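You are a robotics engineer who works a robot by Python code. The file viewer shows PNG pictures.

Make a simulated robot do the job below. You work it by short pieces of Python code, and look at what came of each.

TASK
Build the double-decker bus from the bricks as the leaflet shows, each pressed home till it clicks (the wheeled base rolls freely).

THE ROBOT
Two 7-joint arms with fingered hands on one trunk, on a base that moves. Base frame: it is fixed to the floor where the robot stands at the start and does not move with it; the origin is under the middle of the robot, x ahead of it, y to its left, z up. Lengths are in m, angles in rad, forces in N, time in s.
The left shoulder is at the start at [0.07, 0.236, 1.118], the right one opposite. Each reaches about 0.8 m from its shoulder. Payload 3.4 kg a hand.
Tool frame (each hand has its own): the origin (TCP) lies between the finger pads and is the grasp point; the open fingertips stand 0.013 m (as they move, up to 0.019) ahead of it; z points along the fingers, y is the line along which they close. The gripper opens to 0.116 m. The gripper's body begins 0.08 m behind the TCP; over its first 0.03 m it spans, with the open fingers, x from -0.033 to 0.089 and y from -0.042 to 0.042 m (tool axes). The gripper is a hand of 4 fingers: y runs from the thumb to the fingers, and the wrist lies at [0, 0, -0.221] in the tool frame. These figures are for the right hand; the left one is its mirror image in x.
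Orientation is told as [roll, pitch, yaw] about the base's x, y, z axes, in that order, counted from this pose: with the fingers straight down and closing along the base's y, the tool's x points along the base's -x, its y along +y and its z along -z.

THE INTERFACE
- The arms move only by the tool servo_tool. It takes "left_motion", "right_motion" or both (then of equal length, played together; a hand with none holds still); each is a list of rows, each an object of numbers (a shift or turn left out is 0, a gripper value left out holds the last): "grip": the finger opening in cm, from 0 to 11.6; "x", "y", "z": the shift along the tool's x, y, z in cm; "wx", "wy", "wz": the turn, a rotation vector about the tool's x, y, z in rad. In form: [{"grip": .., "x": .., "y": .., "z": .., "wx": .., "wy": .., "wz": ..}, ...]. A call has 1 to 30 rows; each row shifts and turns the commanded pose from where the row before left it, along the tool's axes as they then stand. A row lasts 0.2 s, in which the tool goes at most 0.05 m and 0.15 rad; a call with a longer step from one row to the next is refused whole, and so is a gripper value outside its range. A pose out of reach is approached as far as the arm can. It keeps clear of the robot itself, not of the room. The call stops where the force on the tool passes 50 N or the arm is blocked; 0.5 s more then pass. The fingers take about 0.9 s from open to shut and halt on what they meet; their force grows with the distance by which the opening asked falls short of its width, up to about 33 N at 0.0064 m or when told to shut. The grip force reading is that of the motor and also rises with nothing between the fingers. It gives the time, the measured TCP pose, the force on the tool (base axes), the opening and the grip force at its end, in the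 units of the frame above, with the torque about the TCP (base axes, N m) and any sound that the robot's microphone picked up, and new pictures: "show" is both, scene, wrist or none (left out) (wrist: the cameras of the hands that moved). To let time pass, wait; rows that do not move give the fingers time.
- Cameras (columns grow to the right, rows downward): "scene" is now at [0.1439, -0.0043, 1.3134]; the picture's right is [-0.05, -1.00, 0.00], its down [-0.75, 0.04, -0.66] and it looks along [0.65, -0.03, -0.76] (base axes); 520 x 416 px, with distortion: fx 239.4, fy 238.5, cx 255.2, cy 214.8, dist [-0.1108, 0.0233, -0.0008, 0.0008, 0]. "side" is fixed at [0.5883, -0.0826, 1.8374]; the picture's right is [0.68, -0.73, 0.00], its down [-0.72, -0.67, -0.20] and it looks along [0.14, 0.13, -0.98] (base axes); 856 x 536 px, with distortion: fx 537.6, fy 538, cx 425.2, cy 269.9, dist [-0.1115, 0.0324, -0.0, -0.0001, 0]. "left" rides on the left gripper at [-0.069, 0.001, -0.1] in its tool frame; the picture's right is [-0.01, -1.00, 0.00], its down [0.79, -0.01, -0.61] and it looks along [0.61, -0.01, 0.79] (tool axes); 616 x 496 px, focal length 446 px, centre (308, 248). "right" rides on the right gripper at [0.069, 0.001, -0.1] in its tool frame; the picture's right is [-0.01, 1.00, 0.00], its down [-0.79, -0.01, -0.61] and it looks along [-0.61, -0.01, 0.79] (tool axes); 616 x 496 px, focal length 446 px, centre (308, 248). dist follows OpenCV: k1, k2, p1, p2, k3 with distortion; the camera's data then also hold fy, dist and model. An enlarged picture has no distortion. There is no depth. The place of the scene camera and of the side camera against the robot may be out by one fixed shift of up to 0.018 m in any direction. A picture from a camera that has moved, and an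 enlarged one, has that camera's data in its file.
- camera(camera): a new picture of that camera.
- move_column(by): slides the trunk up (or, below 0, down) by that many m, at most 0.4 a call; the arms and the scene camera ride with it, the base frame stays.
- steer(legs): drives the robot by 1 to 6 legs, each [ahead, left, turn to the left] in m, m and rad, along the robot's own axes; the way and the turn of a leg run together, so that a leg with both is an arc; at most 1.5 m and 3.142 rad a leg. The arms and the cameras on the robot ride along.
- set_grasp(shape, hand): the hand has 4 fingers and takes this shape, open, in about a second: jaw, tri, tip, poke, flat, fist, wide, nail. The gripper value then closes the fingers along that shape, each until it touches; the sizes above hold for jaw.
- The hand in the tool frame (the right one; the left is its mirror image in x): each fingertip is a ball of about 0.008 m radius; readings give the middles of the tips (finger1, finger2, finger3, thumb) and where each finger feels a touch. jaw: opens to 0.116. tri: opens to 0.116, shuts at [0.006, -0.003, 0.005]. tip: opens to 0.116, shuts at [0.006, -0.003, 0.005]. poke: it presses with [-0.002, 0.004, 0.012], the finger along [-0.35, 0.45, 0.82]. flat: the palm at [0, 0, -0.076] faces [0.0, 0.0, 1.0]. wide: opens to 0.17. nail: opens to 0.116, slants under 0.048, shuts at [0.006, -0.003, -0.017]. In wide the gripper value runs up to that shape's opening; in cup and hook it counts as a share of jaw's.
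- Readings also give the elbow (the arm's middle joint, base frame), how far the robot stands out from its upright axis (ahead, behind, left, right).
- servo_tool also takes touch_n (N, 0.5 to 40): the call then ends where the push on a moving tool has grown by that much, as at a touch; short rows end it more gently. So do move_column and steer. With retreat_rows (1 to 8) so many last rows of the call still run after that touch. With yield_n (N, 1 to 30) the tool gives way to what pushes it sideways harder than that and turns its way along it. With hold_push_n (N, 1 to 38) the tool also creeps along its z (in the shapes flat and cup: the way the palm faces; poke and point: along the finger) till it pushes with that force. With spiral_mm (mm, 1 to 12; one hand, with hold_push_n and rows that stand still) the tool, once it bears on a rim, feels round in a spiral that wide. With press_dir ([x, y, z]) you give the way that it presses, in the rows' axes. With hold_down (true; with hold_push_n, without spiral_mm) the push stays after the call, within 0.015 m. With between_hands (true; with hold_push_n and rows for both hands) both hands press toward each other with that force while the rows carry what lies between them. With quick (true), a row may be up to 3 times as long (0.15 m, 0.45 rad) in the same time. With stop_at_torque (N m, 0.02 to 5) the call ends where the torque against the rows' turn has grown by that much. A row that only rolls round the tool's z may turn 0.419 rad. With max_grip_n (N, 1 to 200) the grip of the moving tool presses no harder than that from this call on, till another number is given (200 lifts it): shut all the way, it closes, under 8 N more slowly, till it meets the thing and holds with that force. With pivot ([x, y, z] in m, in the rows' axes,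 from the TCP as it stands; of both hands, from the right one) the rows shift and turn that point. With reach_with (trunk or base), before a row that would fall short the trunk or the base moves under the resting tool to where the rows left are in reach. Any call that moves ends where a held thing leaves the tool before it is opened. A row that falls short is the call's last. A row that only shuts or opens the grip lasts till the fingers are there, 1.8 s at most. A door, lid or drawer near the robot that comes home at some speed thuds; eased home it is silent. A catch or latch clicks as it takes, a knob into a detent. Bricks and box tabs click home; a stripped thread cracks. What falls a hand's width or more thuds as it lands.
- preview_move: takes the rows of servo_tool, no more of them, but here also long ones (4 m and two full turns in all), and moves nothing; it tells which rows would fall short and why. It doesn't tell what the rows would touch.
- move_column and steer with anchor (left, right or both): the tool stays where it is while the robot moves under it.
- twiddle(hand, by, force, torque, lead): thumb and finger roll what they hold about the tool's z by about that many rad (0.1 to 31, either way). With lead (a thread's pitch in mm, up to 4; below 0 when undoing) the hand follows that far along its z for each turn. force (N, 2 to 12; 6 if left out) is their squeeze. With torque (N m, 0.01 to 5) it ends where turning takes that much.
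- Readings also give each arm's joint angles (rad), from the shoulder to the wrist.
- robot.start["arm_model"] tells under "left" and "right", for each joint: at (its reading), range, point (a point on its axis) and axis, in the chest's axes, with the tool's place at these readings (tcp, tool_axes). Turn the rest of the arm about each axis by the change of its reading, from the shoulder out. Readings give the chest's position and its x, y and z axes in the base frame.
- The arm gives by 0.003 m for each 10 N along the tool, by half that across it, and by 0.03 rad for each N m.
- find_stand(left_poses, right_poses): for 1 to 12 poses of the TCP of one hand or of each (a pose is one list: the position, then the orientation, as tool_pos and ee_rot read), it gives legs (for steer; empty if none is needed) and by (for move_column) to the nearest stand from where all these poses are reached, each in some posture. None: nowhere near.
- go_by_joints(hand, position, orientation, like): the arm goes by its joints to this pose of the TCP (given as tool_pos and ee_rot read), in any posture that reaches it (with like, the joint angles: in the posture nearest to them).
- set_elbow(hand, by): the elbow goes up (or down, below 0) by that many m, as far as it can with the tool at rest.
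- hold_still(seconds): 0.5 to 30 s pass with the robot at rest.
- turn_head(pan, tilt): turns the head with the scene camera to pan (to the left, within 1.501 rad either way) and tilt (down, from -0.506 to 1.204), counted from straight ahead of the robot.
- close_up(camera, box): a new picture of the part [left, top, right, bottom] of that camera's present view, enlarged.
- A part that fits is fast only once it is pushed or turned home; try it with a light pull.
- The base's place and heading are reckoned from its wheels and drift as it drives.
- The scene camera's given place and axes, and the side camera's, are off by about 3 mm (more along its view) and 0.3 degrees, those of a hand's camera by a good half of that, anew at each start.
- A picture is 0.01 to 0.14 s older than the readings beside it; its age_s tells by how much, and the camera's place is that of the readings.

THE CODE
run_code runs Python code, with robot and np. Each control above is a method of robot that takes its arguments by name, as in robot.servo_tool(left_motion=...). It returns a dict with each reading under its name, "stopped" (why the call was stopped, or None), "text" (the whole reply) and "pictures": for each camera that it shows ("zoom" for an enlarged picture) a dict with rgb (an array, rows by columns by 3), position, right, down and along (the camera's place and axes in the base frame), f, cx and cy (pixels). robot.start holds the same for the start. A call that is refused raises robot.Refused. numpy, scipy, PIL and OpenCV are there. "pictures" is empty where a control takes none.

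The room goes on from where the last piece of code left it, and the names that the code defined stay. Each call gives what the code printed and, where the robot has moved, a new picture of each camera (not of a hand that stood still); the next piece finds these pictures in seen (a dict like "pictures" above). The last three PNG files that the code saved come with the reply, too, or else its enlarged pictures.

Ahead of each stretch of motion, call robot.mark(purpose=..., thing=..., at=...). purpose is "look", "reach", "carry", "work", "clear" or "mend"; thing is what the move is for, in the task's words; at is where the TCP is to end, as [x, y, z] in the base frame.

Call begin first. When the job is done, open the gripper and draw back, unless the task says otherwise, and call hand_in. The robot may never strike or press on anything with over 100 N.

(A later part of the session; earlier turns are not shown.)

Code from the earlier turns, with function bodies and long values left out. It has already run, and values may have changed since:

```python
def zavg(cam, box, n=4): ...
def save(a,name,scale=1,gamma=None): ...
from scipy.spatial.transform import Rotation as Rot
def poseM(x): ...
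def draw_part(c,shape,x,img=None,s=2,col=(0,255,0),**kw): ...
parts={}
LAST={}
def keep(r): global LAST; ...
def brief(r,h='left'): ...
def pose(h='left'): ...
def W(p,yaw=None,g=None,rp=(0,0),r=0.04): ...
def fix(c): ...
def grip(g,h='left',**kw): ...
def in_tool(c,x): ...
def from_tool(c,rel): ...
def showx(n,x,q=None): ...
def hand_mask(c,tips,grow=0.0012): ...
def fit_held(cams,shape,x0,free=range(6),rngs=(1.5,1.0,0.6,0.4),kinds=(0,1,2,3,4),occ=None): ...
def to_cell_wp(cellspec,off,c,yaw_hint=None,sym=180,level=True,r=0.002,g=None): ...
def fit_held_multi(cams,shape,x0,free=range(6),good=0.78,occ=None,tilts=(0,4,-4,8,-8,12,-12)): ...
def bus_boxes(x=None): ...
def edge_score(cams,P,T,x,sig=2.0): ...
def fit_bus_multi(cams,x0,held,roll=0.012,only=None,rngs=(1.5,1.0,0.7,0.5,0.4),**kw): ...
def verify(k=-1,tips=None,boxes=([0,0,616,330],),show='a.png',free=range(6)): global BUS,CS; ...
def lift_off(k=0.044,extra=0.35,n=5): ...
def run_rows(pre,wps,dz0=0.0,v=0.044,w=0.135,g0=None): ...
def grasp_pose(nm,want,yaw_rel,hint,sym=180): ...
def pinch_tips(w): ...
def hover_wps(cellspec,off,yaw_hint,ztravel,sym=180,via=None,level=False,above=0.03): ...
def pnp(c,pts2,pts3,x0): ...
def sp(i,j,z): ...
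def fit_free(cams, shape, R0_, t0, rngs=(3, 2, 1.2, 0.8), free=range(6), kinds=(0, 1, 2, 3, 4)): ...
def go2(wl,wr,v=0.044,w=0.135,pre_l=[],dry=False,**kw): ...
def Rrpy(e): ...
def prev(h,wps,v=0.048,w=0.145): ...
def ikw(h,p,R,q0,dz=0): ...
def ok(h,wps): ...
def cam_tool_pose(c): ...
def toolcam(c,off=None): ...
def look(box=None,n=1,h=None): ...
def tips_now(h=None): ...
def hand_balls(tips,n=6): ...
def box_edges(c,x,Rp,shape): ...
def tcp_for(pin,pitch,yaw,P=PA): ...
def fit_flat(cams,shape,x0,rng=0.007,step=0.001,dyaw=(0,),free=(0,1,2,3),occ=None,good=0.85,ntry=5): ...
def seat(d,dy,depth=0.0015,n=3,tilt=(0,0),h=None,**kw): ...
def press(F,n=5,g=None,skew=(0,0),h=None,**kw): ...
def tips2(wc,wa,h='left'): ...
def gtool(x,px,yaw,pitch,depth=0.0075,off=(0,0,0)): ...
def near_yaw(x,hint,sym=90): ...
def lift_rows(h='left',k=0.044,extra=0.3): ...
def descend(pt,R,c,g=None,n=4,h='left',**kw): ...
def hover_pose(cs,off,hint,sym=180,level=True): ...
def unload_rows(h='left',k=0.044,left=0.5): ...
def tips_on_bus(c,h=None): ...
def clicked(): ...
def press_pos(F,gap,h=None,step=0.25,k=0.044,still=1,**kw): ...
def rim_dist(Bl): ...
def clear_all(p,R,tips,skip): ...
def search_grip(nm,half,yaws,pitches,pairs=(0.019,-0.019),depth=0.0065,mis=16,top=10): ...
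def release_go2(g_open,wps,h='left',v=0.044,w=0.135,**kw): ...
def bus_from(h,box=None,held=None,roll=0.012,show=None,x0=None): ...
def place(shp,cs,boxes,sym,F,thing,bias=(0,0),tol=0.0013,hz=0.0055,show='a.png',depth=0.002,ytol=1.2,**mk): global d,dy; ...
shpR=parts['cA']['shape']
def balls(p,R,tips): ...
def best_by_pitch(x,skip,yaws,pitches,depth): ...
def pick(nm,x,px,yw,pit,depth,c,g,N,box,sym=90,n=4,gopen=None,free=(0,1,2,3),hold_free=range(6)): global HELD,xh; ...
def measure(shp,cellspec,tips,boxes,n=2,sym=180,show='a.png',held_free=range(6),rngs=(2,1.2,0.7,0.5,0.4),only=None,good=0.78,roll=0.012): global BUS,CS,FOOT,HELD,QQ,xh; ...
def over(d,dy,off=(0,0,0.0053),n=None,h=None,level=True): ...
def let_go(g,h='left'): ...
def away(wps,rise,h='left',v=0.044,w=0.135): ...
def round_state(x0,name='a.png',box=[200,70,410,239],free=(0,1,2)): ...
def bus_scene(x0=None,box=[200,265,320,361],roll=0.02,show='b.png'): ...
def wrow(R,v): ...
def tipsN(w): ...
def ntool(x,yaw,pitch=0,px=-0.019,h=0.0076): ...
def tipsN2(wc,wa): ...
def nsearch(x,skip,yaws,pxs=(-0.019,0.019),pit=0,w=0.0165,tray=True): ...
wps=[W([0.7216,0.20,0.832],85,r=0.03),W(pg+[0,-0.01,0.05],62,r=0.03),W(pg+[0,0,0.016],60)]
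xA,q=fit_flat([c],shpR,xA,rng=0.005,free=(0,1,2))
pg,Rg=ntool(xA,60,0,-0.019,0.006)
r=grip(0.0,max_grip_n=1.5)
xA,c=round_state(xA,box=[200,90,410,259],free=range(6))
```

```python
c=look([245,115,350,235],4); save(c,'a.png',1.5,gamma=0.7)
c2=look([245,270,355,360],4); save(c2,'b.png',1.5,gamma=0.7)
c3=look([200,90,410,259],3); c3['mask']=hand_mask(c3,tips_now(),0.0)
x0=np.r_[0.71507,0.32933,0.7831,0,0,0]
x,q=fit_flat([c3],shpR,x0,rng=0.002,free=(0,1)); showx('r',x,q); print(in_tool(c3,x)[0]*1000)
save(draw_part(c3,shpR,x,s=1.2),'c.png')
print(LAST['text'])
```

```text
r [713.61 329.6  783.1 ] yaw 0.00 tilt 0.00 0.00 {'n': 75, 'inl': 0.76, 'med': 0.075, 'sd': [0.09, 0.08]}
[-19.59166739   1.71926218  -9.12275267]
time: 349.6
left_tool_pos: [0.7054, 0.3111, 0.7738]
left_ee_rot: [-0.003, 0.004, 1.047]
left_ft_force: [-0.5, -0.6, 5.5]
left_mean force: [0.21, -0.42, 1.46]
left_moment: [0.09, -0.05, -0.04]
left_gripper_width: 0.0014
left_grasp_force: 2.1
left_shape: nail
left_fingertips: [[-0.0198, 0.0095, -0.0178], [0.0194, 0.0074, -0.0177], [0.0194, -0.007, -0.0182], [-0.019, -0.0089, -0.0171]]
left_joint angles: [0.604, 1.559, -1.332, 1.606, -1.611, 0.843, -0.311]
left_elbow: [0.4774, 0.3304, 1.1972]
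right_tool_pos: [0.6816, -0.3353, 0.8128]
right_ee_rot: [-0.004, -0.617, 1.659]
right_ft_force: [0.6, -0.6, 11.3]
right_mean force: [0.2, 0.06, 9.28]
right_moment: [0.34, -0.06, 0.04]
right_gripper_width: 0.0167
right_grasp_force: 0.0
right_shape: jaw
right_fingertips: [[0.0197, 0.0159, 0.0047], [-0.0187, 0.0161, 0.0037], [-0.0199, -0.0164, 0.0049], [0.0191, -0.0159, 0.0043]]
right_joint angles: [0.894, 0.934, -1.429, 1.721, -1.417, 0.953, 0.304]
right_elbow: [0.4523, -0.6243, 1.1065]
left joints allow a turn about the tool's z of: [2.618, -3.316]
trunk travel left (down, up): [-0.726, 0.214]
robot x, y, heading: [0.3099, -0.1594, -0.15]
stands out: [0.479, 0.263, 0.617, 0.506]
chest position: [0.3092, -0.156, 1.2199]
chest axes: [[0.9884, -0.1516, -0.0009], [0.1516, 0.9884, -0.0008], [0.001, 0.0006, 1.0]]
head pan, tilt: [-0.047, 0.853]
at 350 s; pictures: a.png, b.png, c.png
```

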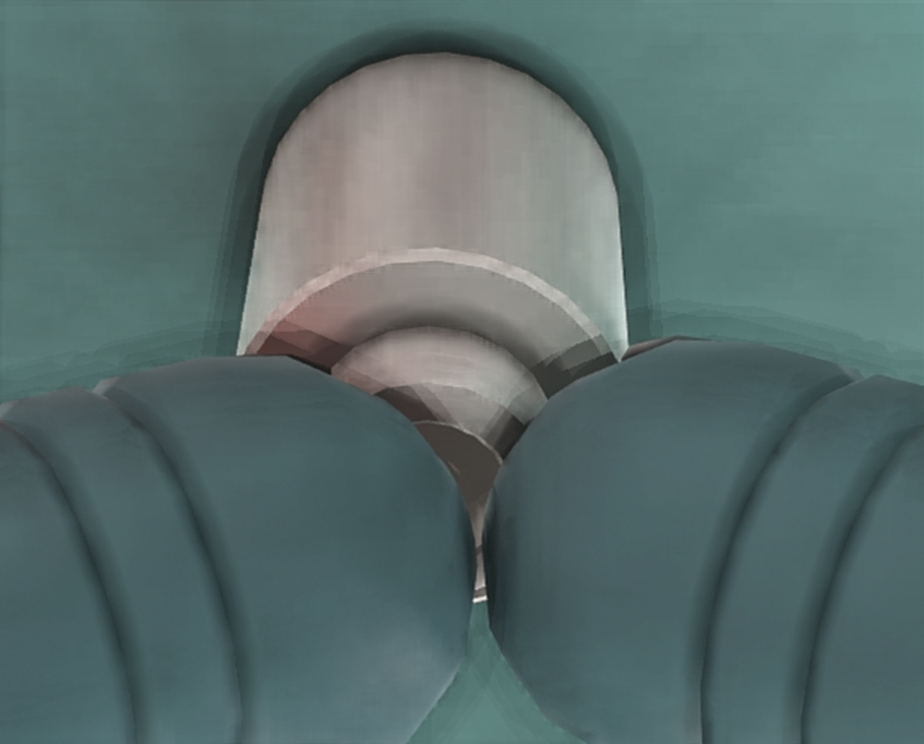

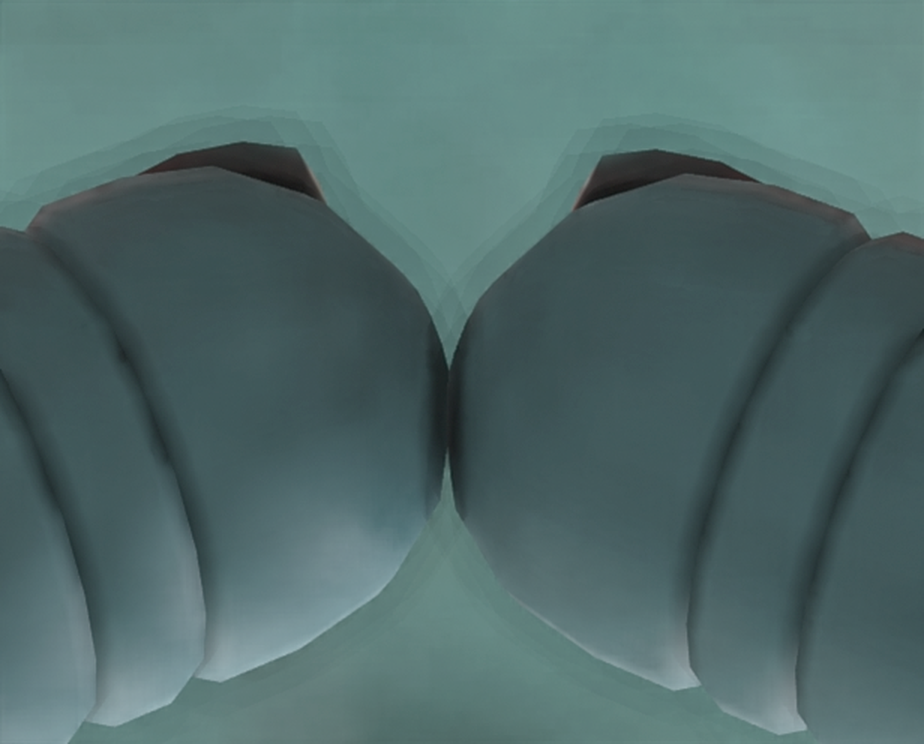

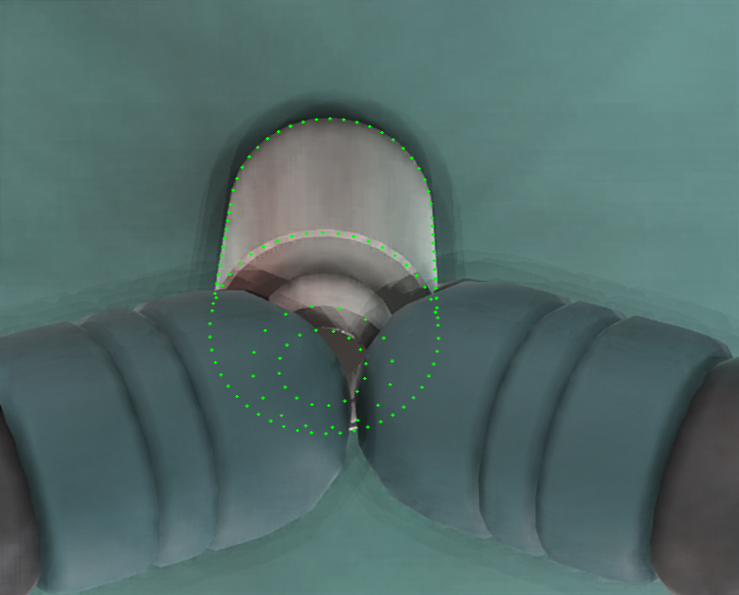

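```python
robot.mark(purpose='carry',thing='white round brick',at=[0.7054,0.3111,0.781])
p,R=pose('left')
rows=[wrow(R,[0,0,v]) for v in (0.001,0.0015,0.002,0.002,0.002,0.001)]
r=keep(robot.servo_tool(left_motion=rows)); brief(r); print(tips_now())
c=look([200,70,410,239],3); save(c,'a.png',1.3,gamma=0.8)
```

```text
t 351.7 p [0.7068 0.3126 0.7818] rpy [-0.11  0.34 60.05] F [-1.4, -0.1, 0.9] M [0.04, -0.03, 0.0] w 0.0 g 1.7 | None ["left joints allow a turn about the tool's z of: [2.618, -3.316]"]
[[-0.0197, 0.008, -0.0175], [0.0194, 0.0074, -0.0177], [0.0194, -0.007, -0.0182], [-0.0193, -0.0075, -0.0179]]
at 352 s; pictures: scene, left, side, a.png
```

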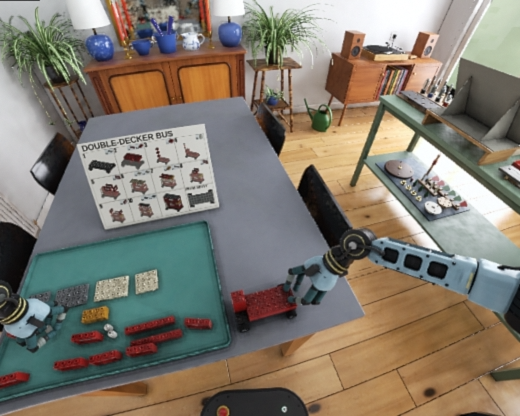

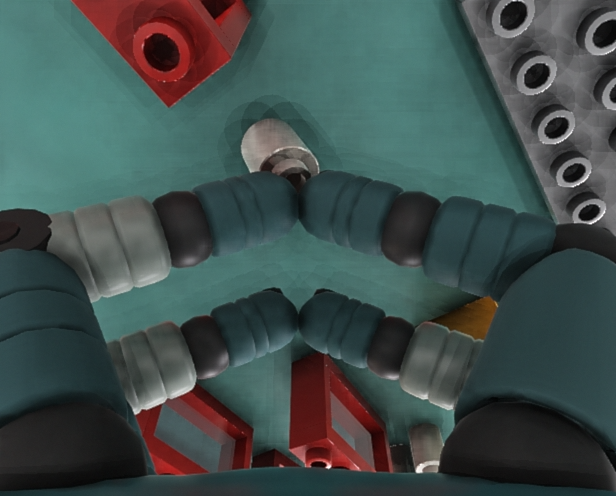

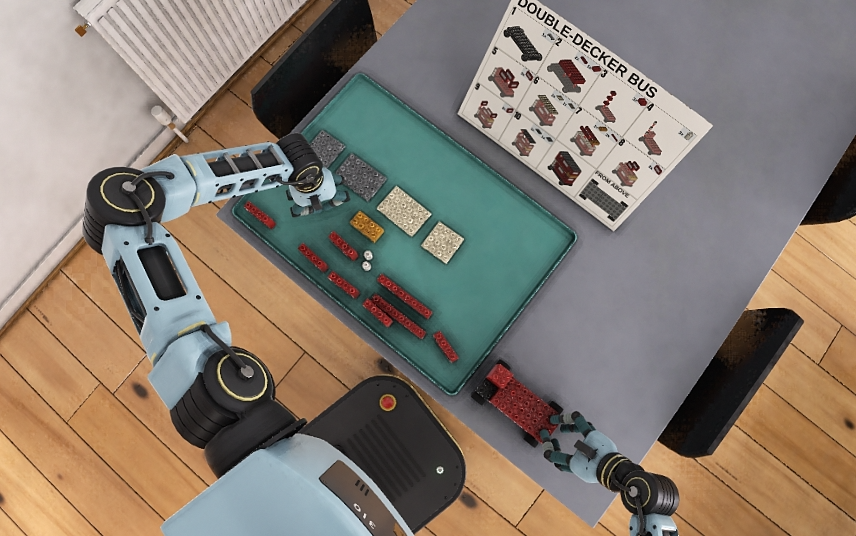

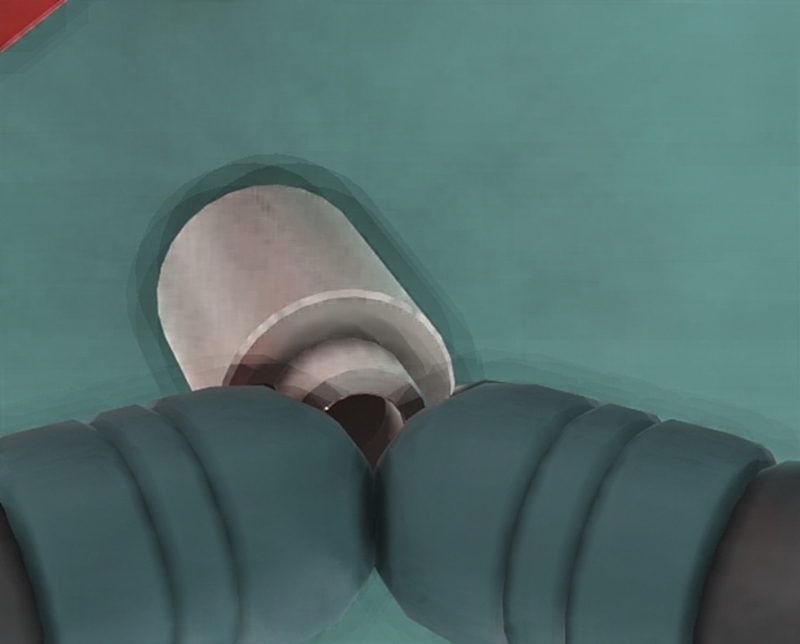

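```python
c=look([200,80,380,225],4); c['mask']=hand_mask(c,tips_now(),0.0)
pc,Rc=cam_tool_pose(c); best=[]
for z in (-0.006,-0.008,-0.010):
  for tl in (15,22,30):
    for tl2 in (-8,0,8):
        Rb=Rot.from_rotvec(Rc[:,0]*np.radians(-tl)+Rc[:,1]*np.radians(tl2)).as_matrix()
        if (Rc.T@(Rb@[0,0,-1.]))[1]<0: Rb=Rot.from_rotvec(Rc[:,0]*np.radians(tl)+Rc[:,1]*np.radians(tl2)).as_matrix()
        rv=Rot.from_matrix(Rb).as_rotvec(); t=pc+Rc@[-0.0195,0.001,z]
        x,q=fit_held([c],shpR,np.r_[t,0,rv[0],rv[1]],free=(0,1,2,4,5),rngs=(2,1.3,0.8,0.5,0.4)); best.append((q['inl'],x,q))
best.sort(key=lambda b:-b[0])
for b in best[:4]:
    showx('r',b[1],b[2]); t,Rr=in_tool(c,b[1]); print('   in tool',(t*1000).round(2),Rr[:,2].round(3),'foot z',(b[1][:3]-poseM(b[1])[0][:,2]*0.0192)[2])
save(draw_part(c,shpR,best[0][1],s=1.3),'a.png')
z=zavg('scene',[0,290,80,354],4); save(z,'b.png',1.5,gamma=0.8)
print(robot.camera(camera='left')['time'])
```

```text
r [713.23 329.17 788.2 ] yaw 0.00 tilt 8.59 16.95 {'n': 75, 'inl': 0.93, 'med': 0.059, 'sd': [0.46, 0.67, 1.71, 0.9, 0.47]}
   in tool [-20.47   2.36  -6.45] [-0.011 -0.326 -0.945] foot z 0.7700433944680856
r [713.23 329.17 788.19] yaw 0.00 tilt 8.59 16.95 {'n': 75, 'inl': 0.93, 'med': 0.057, 'sd': [0.46, 0.67, 1.71, 0.9, 0.47]}
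   in tool [-20.47   2.36  -6.44] [-0.011 -0.326 -0.945] foot z 0.7700396365859191
r [713.23 329.17 788.2 ] yaw 0.00 tilt 8.59 16.95 {'n': 75, 'inl': 0.93, 'med': 0.06, 'sd': [0.46, 0.67, 1.71, 0.9, 0.47]}
   in tool [-20.47   2.35  -6.45] [-0.011 -0.326 -0.945] foot z 0.7700454629757774
r [713.22 329.17 788.19] yaw 0.00 tilt 8.58 16.95 {'n': 75, 'inl': 0.92, 'med': 0.06, 'sd': [0.45, 0.67, 1.7, 0.92, 0.47]}
   in tool [-20.47   2.36  -6.44] [-0.012 -0.326 -0.945] foot z 0.7700315428336327
Traceback (most recent call last):
  File "code181", line 16, in <module>
    print(robot.camera(camera='left')['time'])
          ~~~~~~~~~~~~~~~~~~~~~~~~~~~^^^^^^^^
KeyError: 'time'
at 352 s; pictures: a.png, b.png
```

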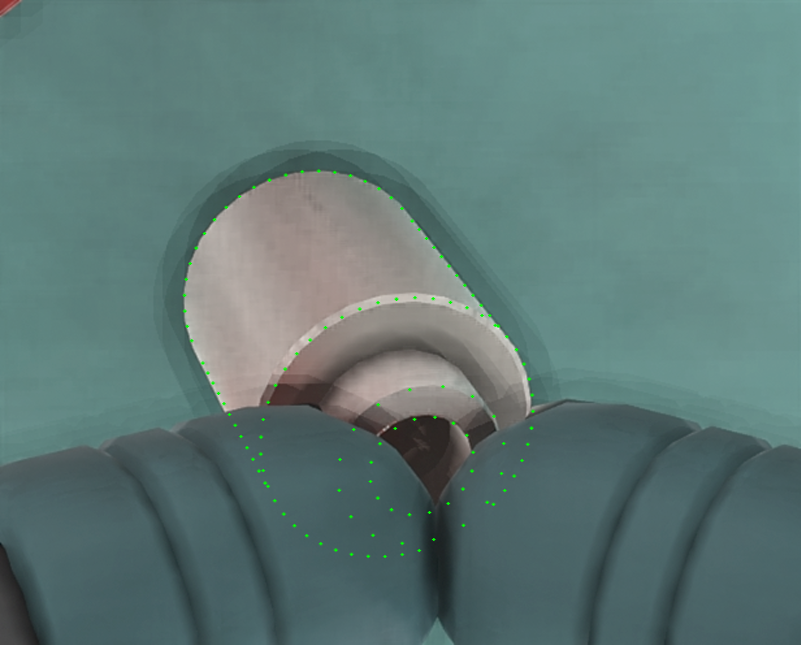

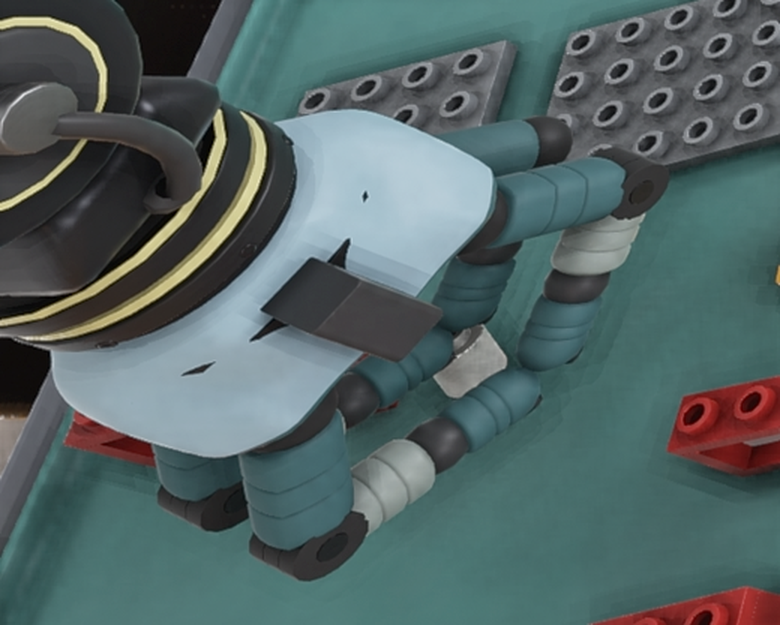

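```python
xh=best[0][1]; HELD=in_tool(c,xh)
r=keep(robot.hold_still(seconds=4)); brief(r); print(tips_now())
def rstate(box=[200,80,380,225],show='a.png',n=3):
    global xh,HELD
    c=look(box,n); c['mask']=hand_mask(c,tips_now(),0.0)
    x0=from_tool(c,HELD); xh,q=fit_held([c],shpR,x0,free=(0,1,2,4,5),rngs=(1.5,1.0,0.6,0.4),occ=bus_boxes()); showx('round',xh,q)
    HELD=in_tool(c,xh); print('   in tool',(HELD[0]*1000).round(2),HELD[1][:,2].round(3))
    if show: save(draw_part(c,shpR,xh,s=1.3),show)
    return c
c=rstate()
```

```text
t 355.9 p [0.707  0.3127 0.7816] rpy [-0.11  0.34 60.05] F [-0.5, 0.3, 0.3] M [-0.01, 0.0, 0.02] w 0.0 g 1.1 | None ['left_mean force: [0.01, 0.06, 0.14]']
[[-0.0197, 0.008, -0.0175], [0.0194, 0.0074, -0.0177], [0.0194, -0.007, -0.0182], [-0.0193, -0.0075, -0.0179]]
round [713.86 329.47 788.24] yaw 0.01 tilt 8.33 17.08 {'n': 76, 'inl': 0.87, 'med': 0.05, 'sd': [0.46, 0.77, 1.85, 1.1, 0.49]}
   in tool [-20.87   2.07  -6.79] [-0.016 -0.326 -0.945]
at 356 s; pictures: scene, side, a.png
```

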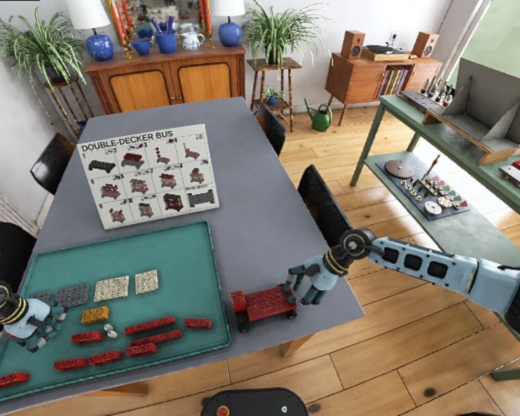

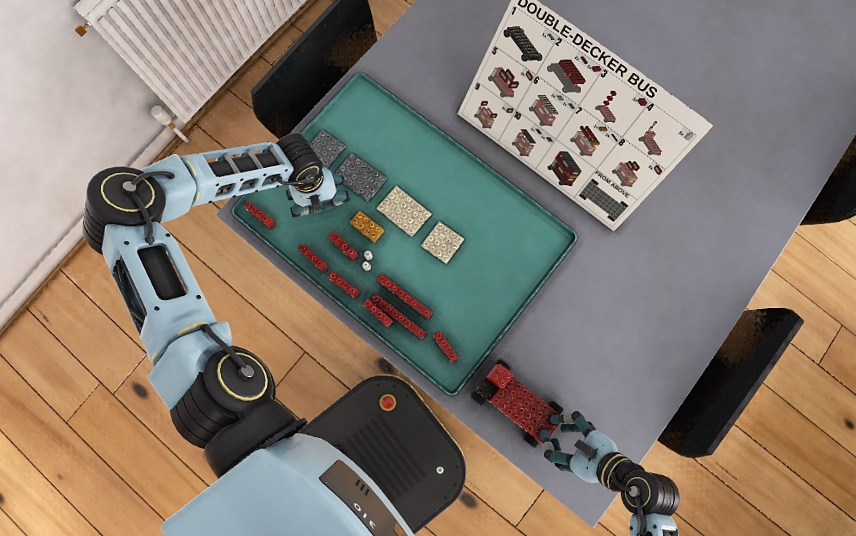

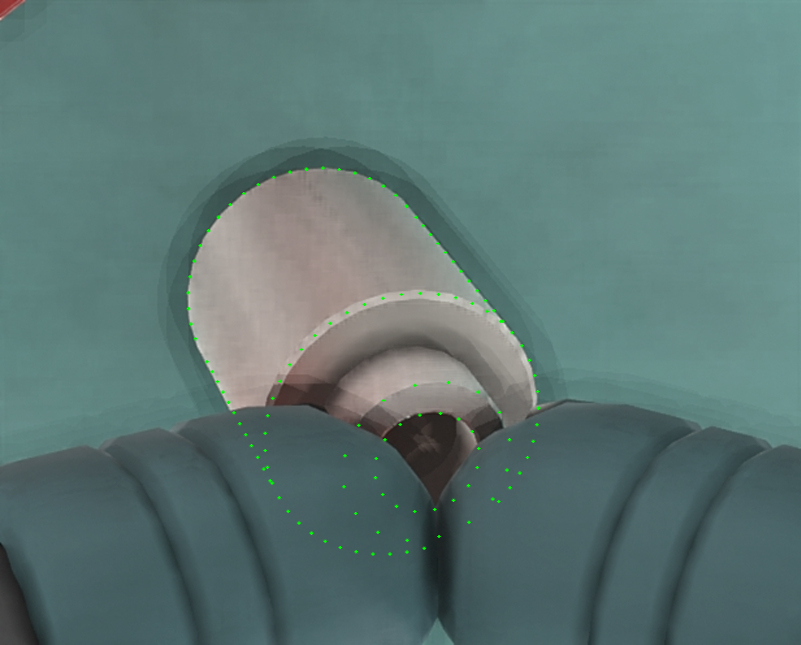

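```python
robot.mark(purpose='mend',thing='white round brick, held crooked',at=[0.707,0.3127,0.778])
p,R=pose('left')
rows=[wrow(R,[0,0,-v]) for v in (0.002,0.002)]+[dict(z=0.0)]
r=keep(robot.servo_tool(left_motion=rows)); brief(r)
c=rstate(show='b.png',n=2)
r=grip(2.1)
c=look([170,70,410,263],2); c['mask']=hand_mask(c,tips_now(),0.0)
pc,Rc=cam_tool_pose(c); x0=np.r_[(pc+Rc@[-0.0205,0.008,0])[:2],0.7831,0,0,0]
xA,q=fit_flat([c],shpR,x0,rng=0.006,free=(0,1)); showx('cA',xA,q); print(in_tool(c,xA)[0]*1000)
save(draw_part(c,shpR,xA,s=1.2),'a.png')
```

```text
t 357.0 p [0.7058 0.3128 0.7769] rpy [-0.11  0.34 60.05] F [-0.5, 0.0, -0.6] M [-0.02, 0.01, 0.0] w 0.0 g 1.7 | None ["left joints allow a turn about the tool's z of: [2.618, -3.316]"]
round [714.21 331.16 784.71] yaw 0.12 tilt 8.34 12.21 {'n': 80, 'inl': 0.88, 'med': 0.049, 'sd': [0.33, 0.52, 1.28, 0.84, 0.43]}
   in tool [-22.14   2.62  -8.89] [ 0.024 -0.257 -0.966]
t 358.5 p [0.7057 0.3128 0.7768] rpy [-0.11  0.34 60.05] F [0.5, -0.5, 0.1] M [-0.02, 0.02, 0.01] w 0.0211 g 0.1 | None ['left_mean force: [0.19, -0.08, -0.1]', "left joints allow a turn about the tool's z of: [2.618, -3.316]"]
   tips [[-0.0191, 0.018, -0.0171], [0.0197, 0.0194, -0.0163], [0.0194, -0.0186, -0.0171], [-0.0187, -0.0183, -0.0171]]
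cA [710.14 337.   783.1 ] yaw 0.00 tilt 0.00 0.00 {'n': 136, 'inl': 0.88, 'med': 0.07, 'sd': [0.06, 0.06]}
[-25.18163034   9.05494561  -7.20183096]
at 359 s; pictures: scene, left, side, b.png, a.png
```

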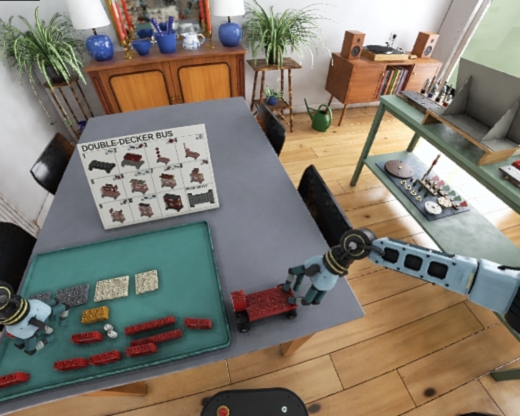

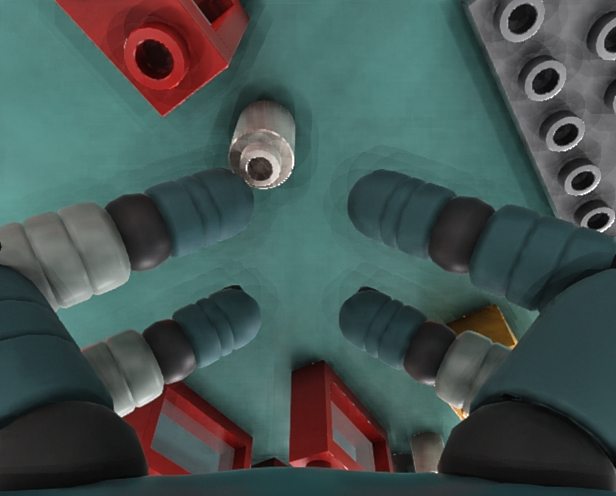

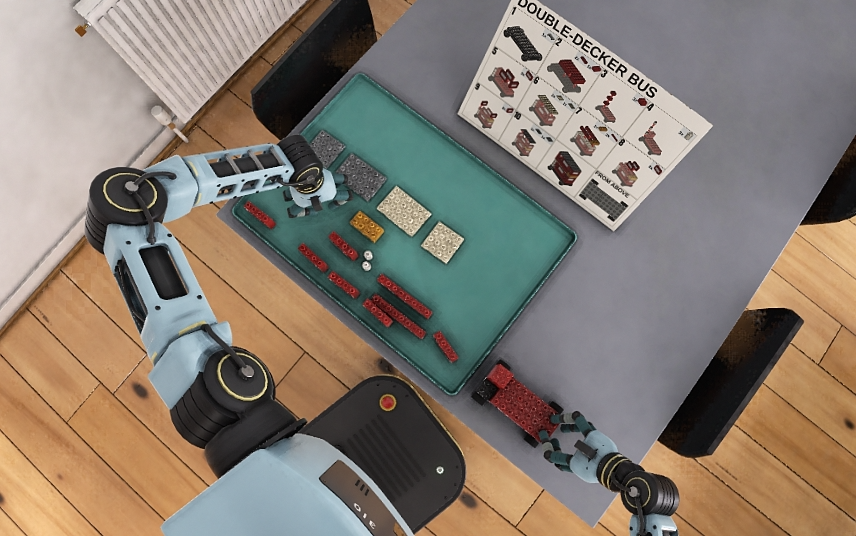

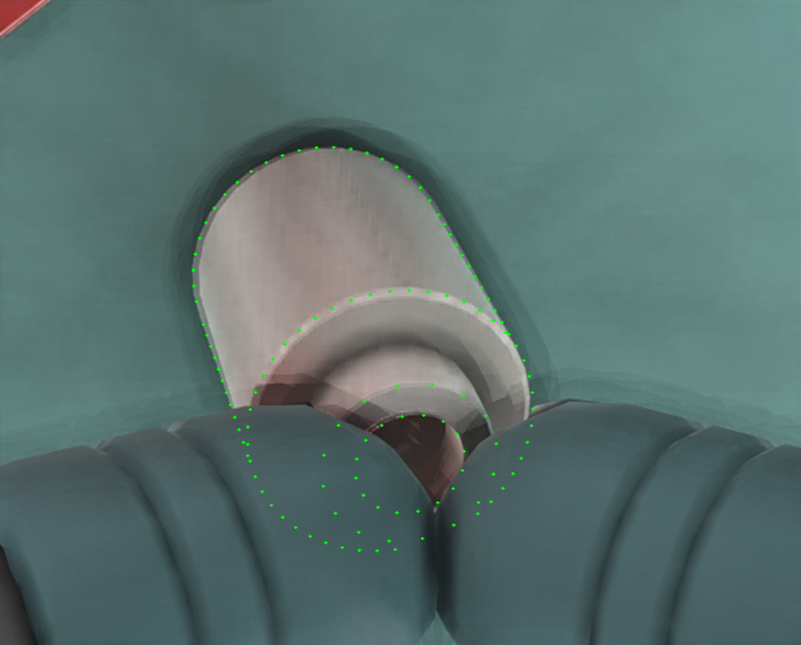

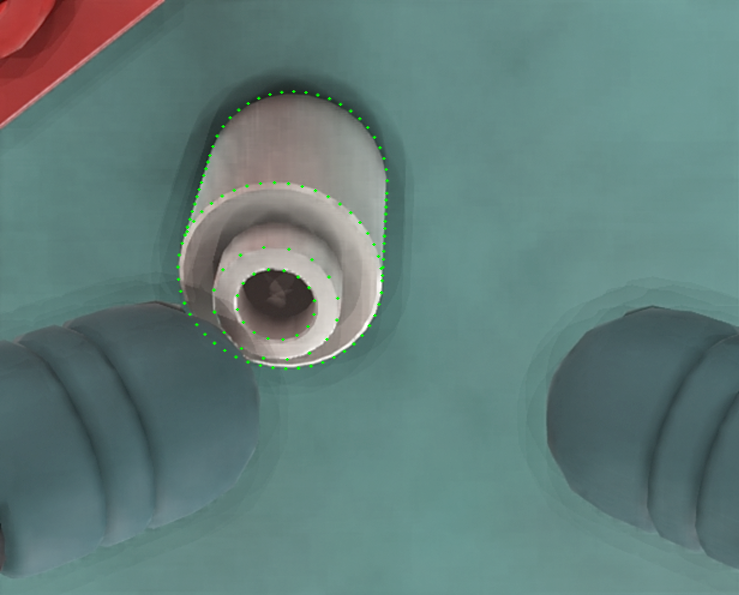

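```python
parts['cA']['x']=xA.copy()
pg,Rg=ntool(xA,60,0,-0.019,-0.0045); print(clear_all(pg,Rg,tipsN(0.0185),('cA',)))
robot.mark(purpose='reach',thing='white round brick',at=list(map(float,pg)))
pc,Rc=cam_tool_pose(c); dp=pg-pc; print(dp*1000)
rows=[wrow(Rc,[dp[0]*a,dp[1]*a,dp[2]*b]) for a,b in ((0.5,0),(0.5,0.05),(0,0.25),(0,0.35),(0,0.25),(0,0.1))]
r=keep(robot.servo_tool(left_motion=rows)); brief(r)
xA,c=round_state(xA,box=[200,110,410,279])
```

```text
[(11.0, 'wA', 0), (18.9, 'g46', 3), (69.5, 'rim', -1)]
[ -4.7308682    9.91614961 -14.84180969]
t 360.5 p [0.7009 0.322  0.7642] rpy [-0.11  0.34 60.05] F [-1.1, -0.5, 0.0] M [0.01, 0.04, 0.0] w 0.0211 g 0.1 | None ["left joints allow a turn about the tool's z of: [2.618, -3.316]"]
round [708.97 336.82 783.03] yaw 0.00 tilt 0.00 0.00 {'n': 136, 'inl': 0.97, 'med': 0.068, 'sd': [0.19, 0.31, 0.52]}
   in tool [-18.41   0.27 -20.52] tips [[-19.099999999999998, 18.0, -17.1], [-18.700000000000003, -18.3, -17.1]]
at 361 s; pictures: scene, left, side, a.png
```

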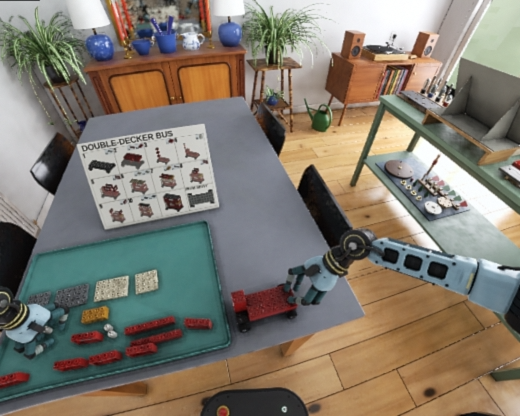

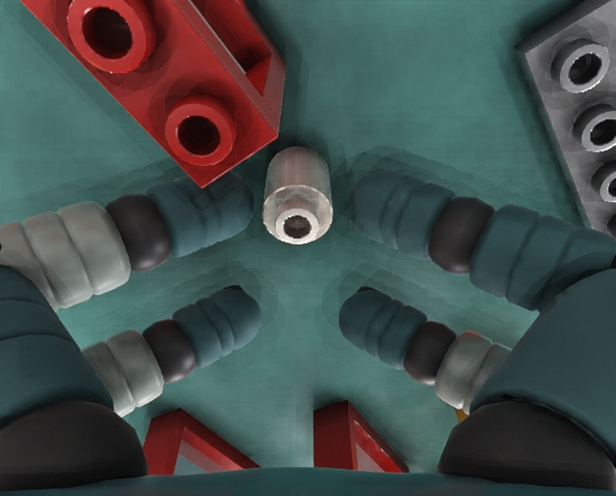

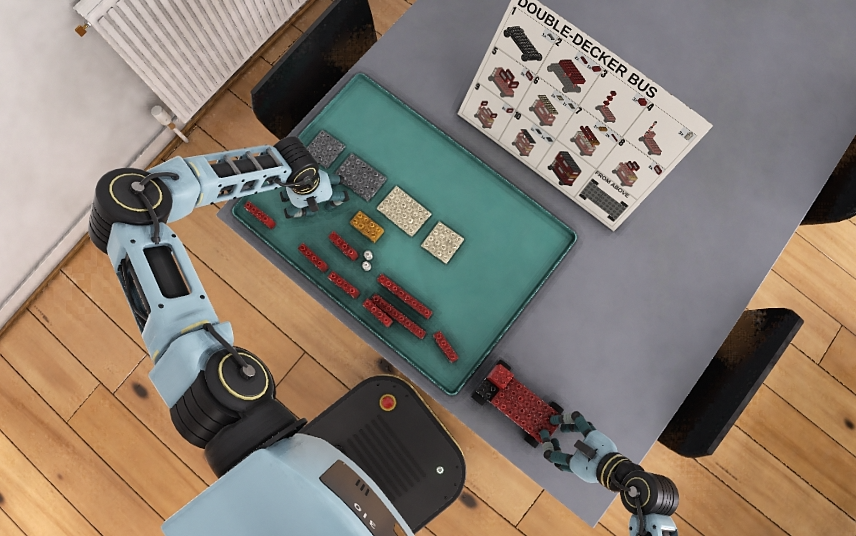

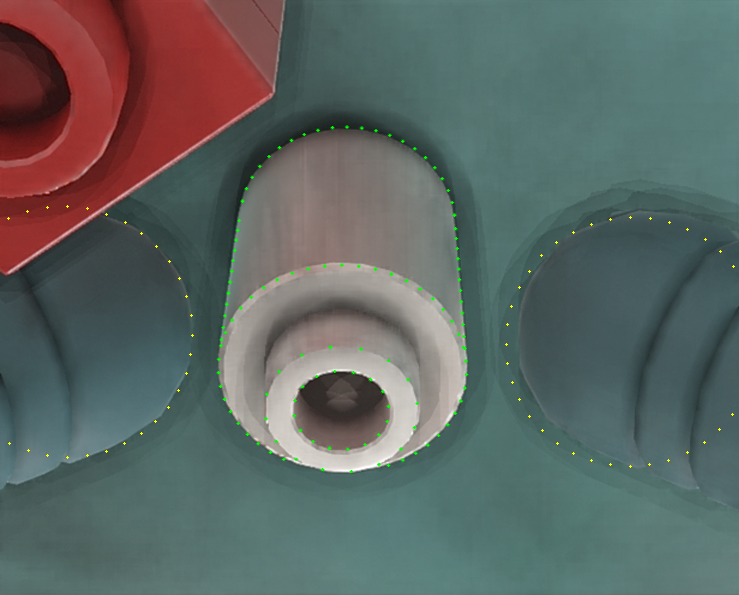

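```python
r=grip(1.25,max_grip_n=2); print([ (k,v) for k,v in r.items() if 'touch' in k])
HELD=in_tool(c,xA)
c=rstate(box=[200,110,410,279])
```

```text
t 362.3 p [0.7007 0.322  0.7645] rpy [-0.06  0.29 59.99] F [0.7, 0.0, 1.5] M [0.03, -0.01, 0.0] w 0.013 g 2.2 | None ['left_mean force: [-0.16, -0.09, 0.0]', "left joints allow a turn about the tool's z of: [2.618, -3.316]"]
   tips [[-0.0191, 0.012, -0.0184], [0.0186, 0.0145, -0.0185], [0.0187, -0.0129, -0.0171], [-0.0187, -0.0138, -0.0182]]
[('right_touch', [None, [-0.0152, 0.0174, 0.0109], [-0.0145, -0.0185, 0.0113], None])]
round [709.65 336.52 783.33] yaw 0.00 tilt -0.41 0.58 {'n': 100, 'inl': 0.98, 'med': 0.051, 'sd': [0.28, 0.45, 0.83, 0.58, 0.47]}
   in tool [-18.55  -0.61 -20.45] [-0.006 -0.006 -1.   ]
at 362 s; pictures: scene, left, side, a.png
```

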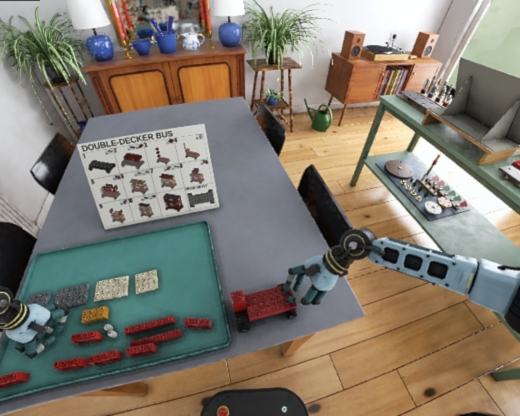

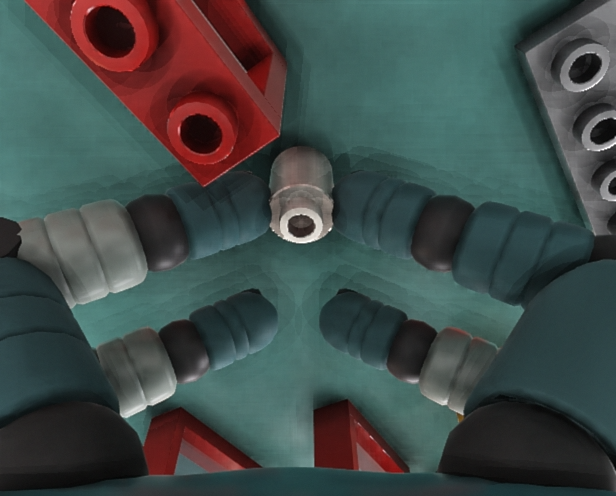

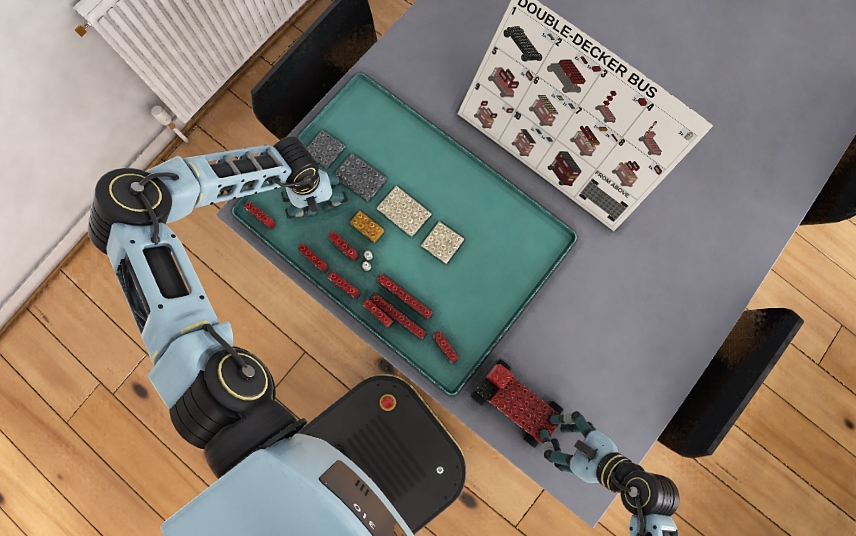

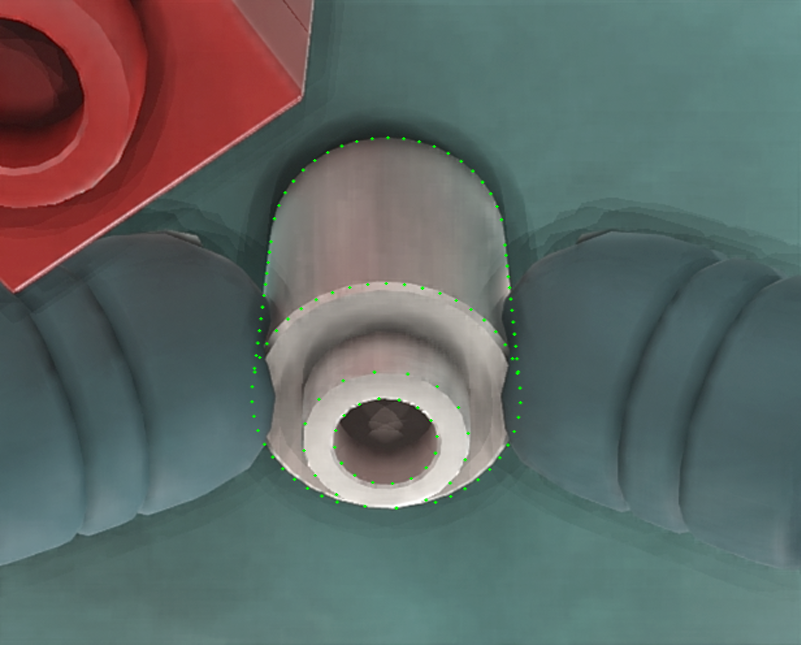

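```python
robot.mark(purpose='carry',thing='white round brick',at=[0.7007,0.322,0.770])
p,R=pose('left')
rows=[wrow(R,[0,0,v]) for v in (0.001,0.002,0.002,0.001)]
r=keep(robot.servo_tool(left_motion=rows)); brief(r); print(tips_now(),r.get('left_touch'))
c=rstate(box=[200,110,410,279],show='b.png')
r=keep(robot.hold_still(seconds=3)); brief(r); print(tips_now(),r.get('left_touch'))
c=rstate(box=[200,110,410,279])
```

```text
t 363.5 p [0.7007 0.3219 0.7674] rpy [-0.06  0.29 59.99] F [-0.4, -0.6, 1.5] M [0.0, -0.04, -0.01] w 0.0117 g 1.2 | None ["left joints allow a turn about the tool's z of: [2.618, -3.316]"]
[[-0.0184, 0.0142, -0.0177], [0.0188, 0.0133, -0.0183], [0.0187, -0.0125, -0.0176], [-0.0187, -0.0138, -0.0182]] None
round [707.96 334.71 782.67] yaw -0.05 tilt 6.39 -2.29 {'n': 101, 'inl': 0.74, 'med': 0.084, 'sd': [0.4, 0.63, 1.21, 0.89, 0.78]}
   in tool [-15.83  -0.63 -14.24] [ 0.121 -0.023 -0.992]
t 366.5 p [0.7004 0.3219 0.7675] rpy [-0.06  0.29 59.99] F [1.0, 0.8, 1.8] M [0.03, 0.03, 0.0] w 0.0117 g 1.3 | None ['left_mean force: [0.29, -0.14, 1.04]']
[[-0.0184, 0.0142, -0.0177], [0.0188, 0.0133, -0.0183], [0.0187, -0.0125, -0.0176], [-0.0187, -0.0138, -0.0182]] None
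round [706.82 333.19 779.62] yaw -0.06 tilt 7.79 -2.72 {'n': 103, 'inl': 0.61, 'med': 0.114, 'sd': [0.53, 0.68, 1.45, 0.88, 0.89]}
   in tool [-14.    -0.65 -11.07] [ 0.145 -0.028 -0.989]
at 367 s; pictures: scene, left, side, b.png, a.png
```

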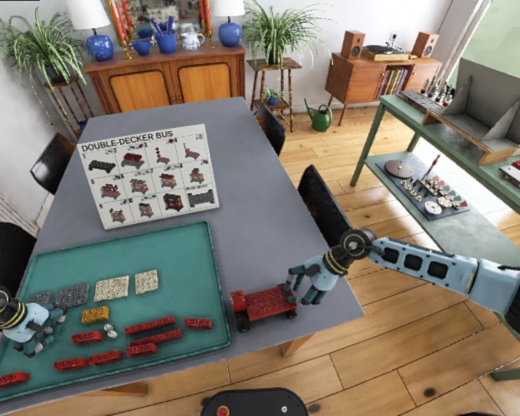

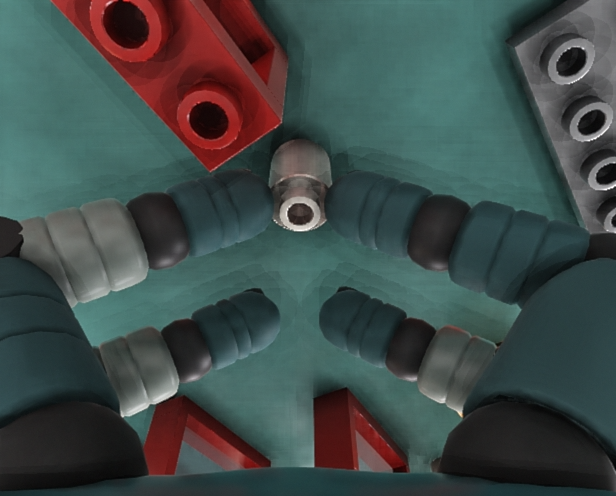

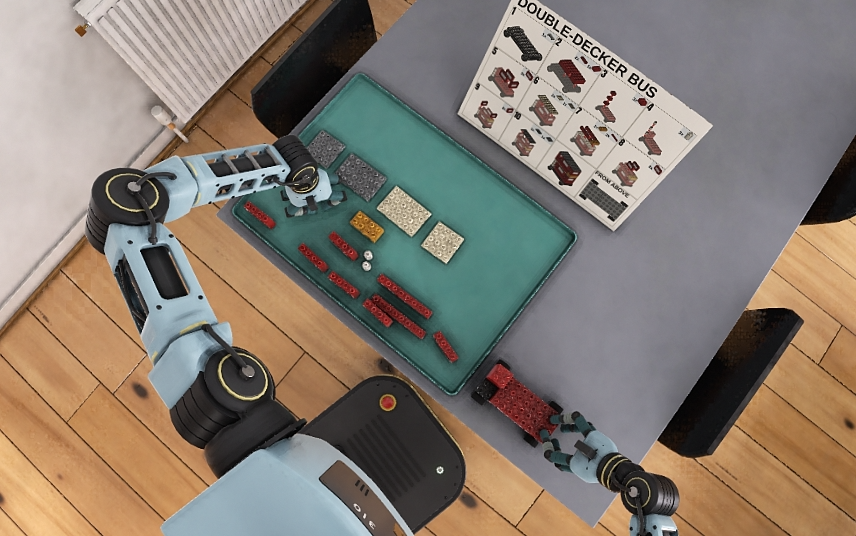

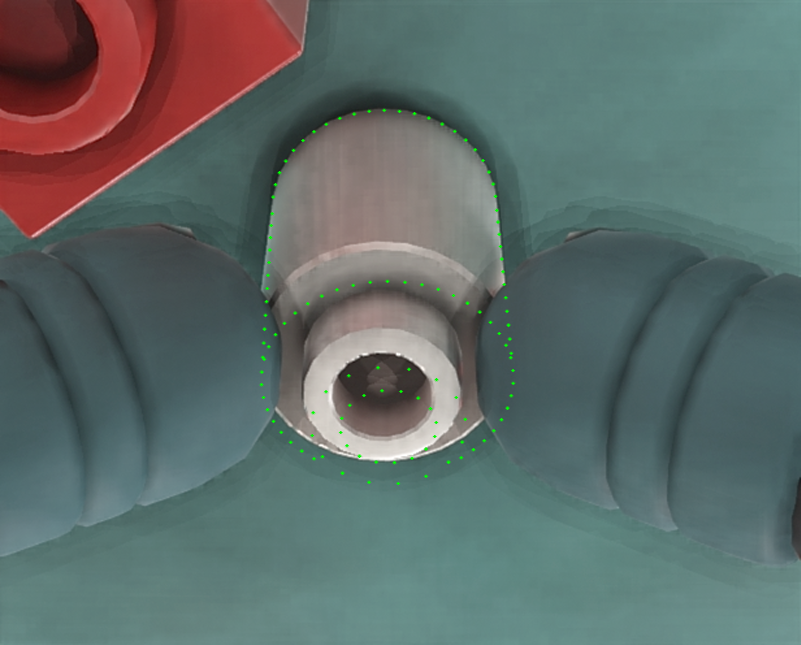

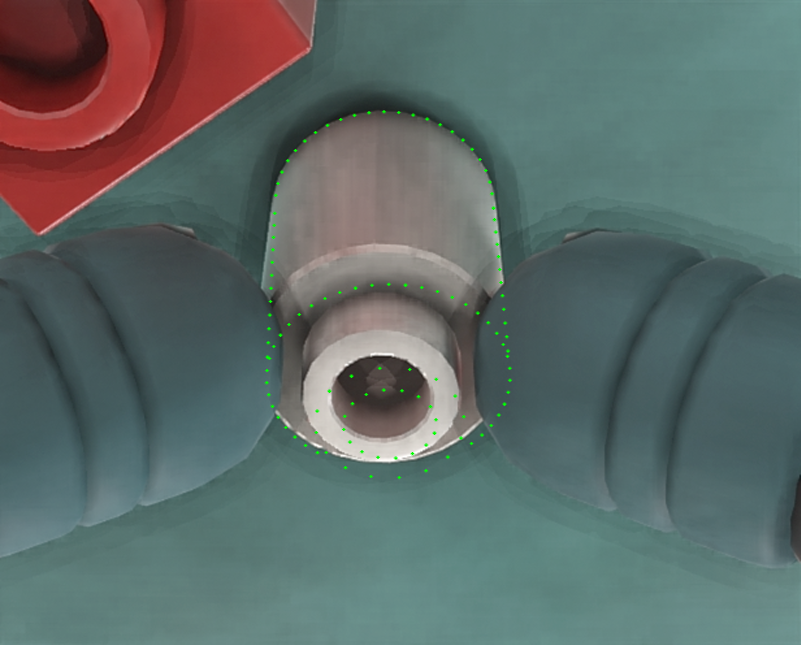

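```python
robot.mark(purpose='mend',thing='white round brick, slipped from the pinch',at=[0.7005,0.322,0.760])
r=grip(2.0)
xA,c=round_state(np.r_[0.7096,0.3365,0.7831,0,0,0],name='b.png',box=[200,110,410,279])
pg,Rg=ntool(xA,60,0,-0.019,-0.0072)
pc,Rc=cam_tool_pose(c); dp=pg-pc; print(dp*1000)
dp[2]-=0.001
rows=[wrow(Rc,[dp[0]*a,dp[1]*a,dp[2]*b]) for a,b in ((0.5,0.3),(0.5,0.45),(0,0.25))]
r=keep(robot.servo_tool(left_motion=rows)); brief(r)
xA,c=round_state(xA,box=[200,110,410,279])
```

```text
t 367.3 p [0.7004 0.3219 0.7671] rpy [-0.17  0.34 59.99] F [-0.5, -0.7, -0.5] M [0.0, -0.01, -0.02] w 0.0195 g 0.1 | None ['left_mean force: [-0.05, 0.03, 0.11]', "left joints allow a turn about the tool's z of: [2.618, -3.316]"]
   tips [[-0.0193, 0.017, -0.0163], [0.0185, 0.0184, -0.0164], [0.0195, -0.0179, -0.0173], [-0.0185, -0.0174, -0.018]]
round [708.38 336.51 783.07] yaw 0.00 tilt 0.00 0.00 {'n': 137, 'inl': 0.93, 'med': 0.067, 'sd': [0.19, 0.32, 0.57]}
   in tool [-17.64  -0.05 -14.89] tips [[-19.3, 17.0, -16.299999999999997], [-18.5, -17.4, -18.0]]
[-0.57983126 -1.14148475 -9.80918539]
t 368.5 p [0.7008 0.3213 0.7572] rpy [-0.17  0.34 59.99] F [0.4, -0.4, 0.0] M [0.02, 0.0, 0.0] w 0.0199 g 0.1 | None ["left joints allow a turn about the tool's z of: [2.618, -3.316]"]
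round [709.82 337.1  783.23] yaw 0.00 tilt 0.00 0.00 {'n': 134, 'inl': 0.98, 'med': 0.066, 'sd': [0.19, 0.29, 0.48]}
   in tool [-18.66   0.43 -25.41] tips [[-19.3, 17.0, -16.299999999999997], [-18.5, -17.4, -18.0]]
at 369 s; pictures: scene, left, side, b.png, a.png
```

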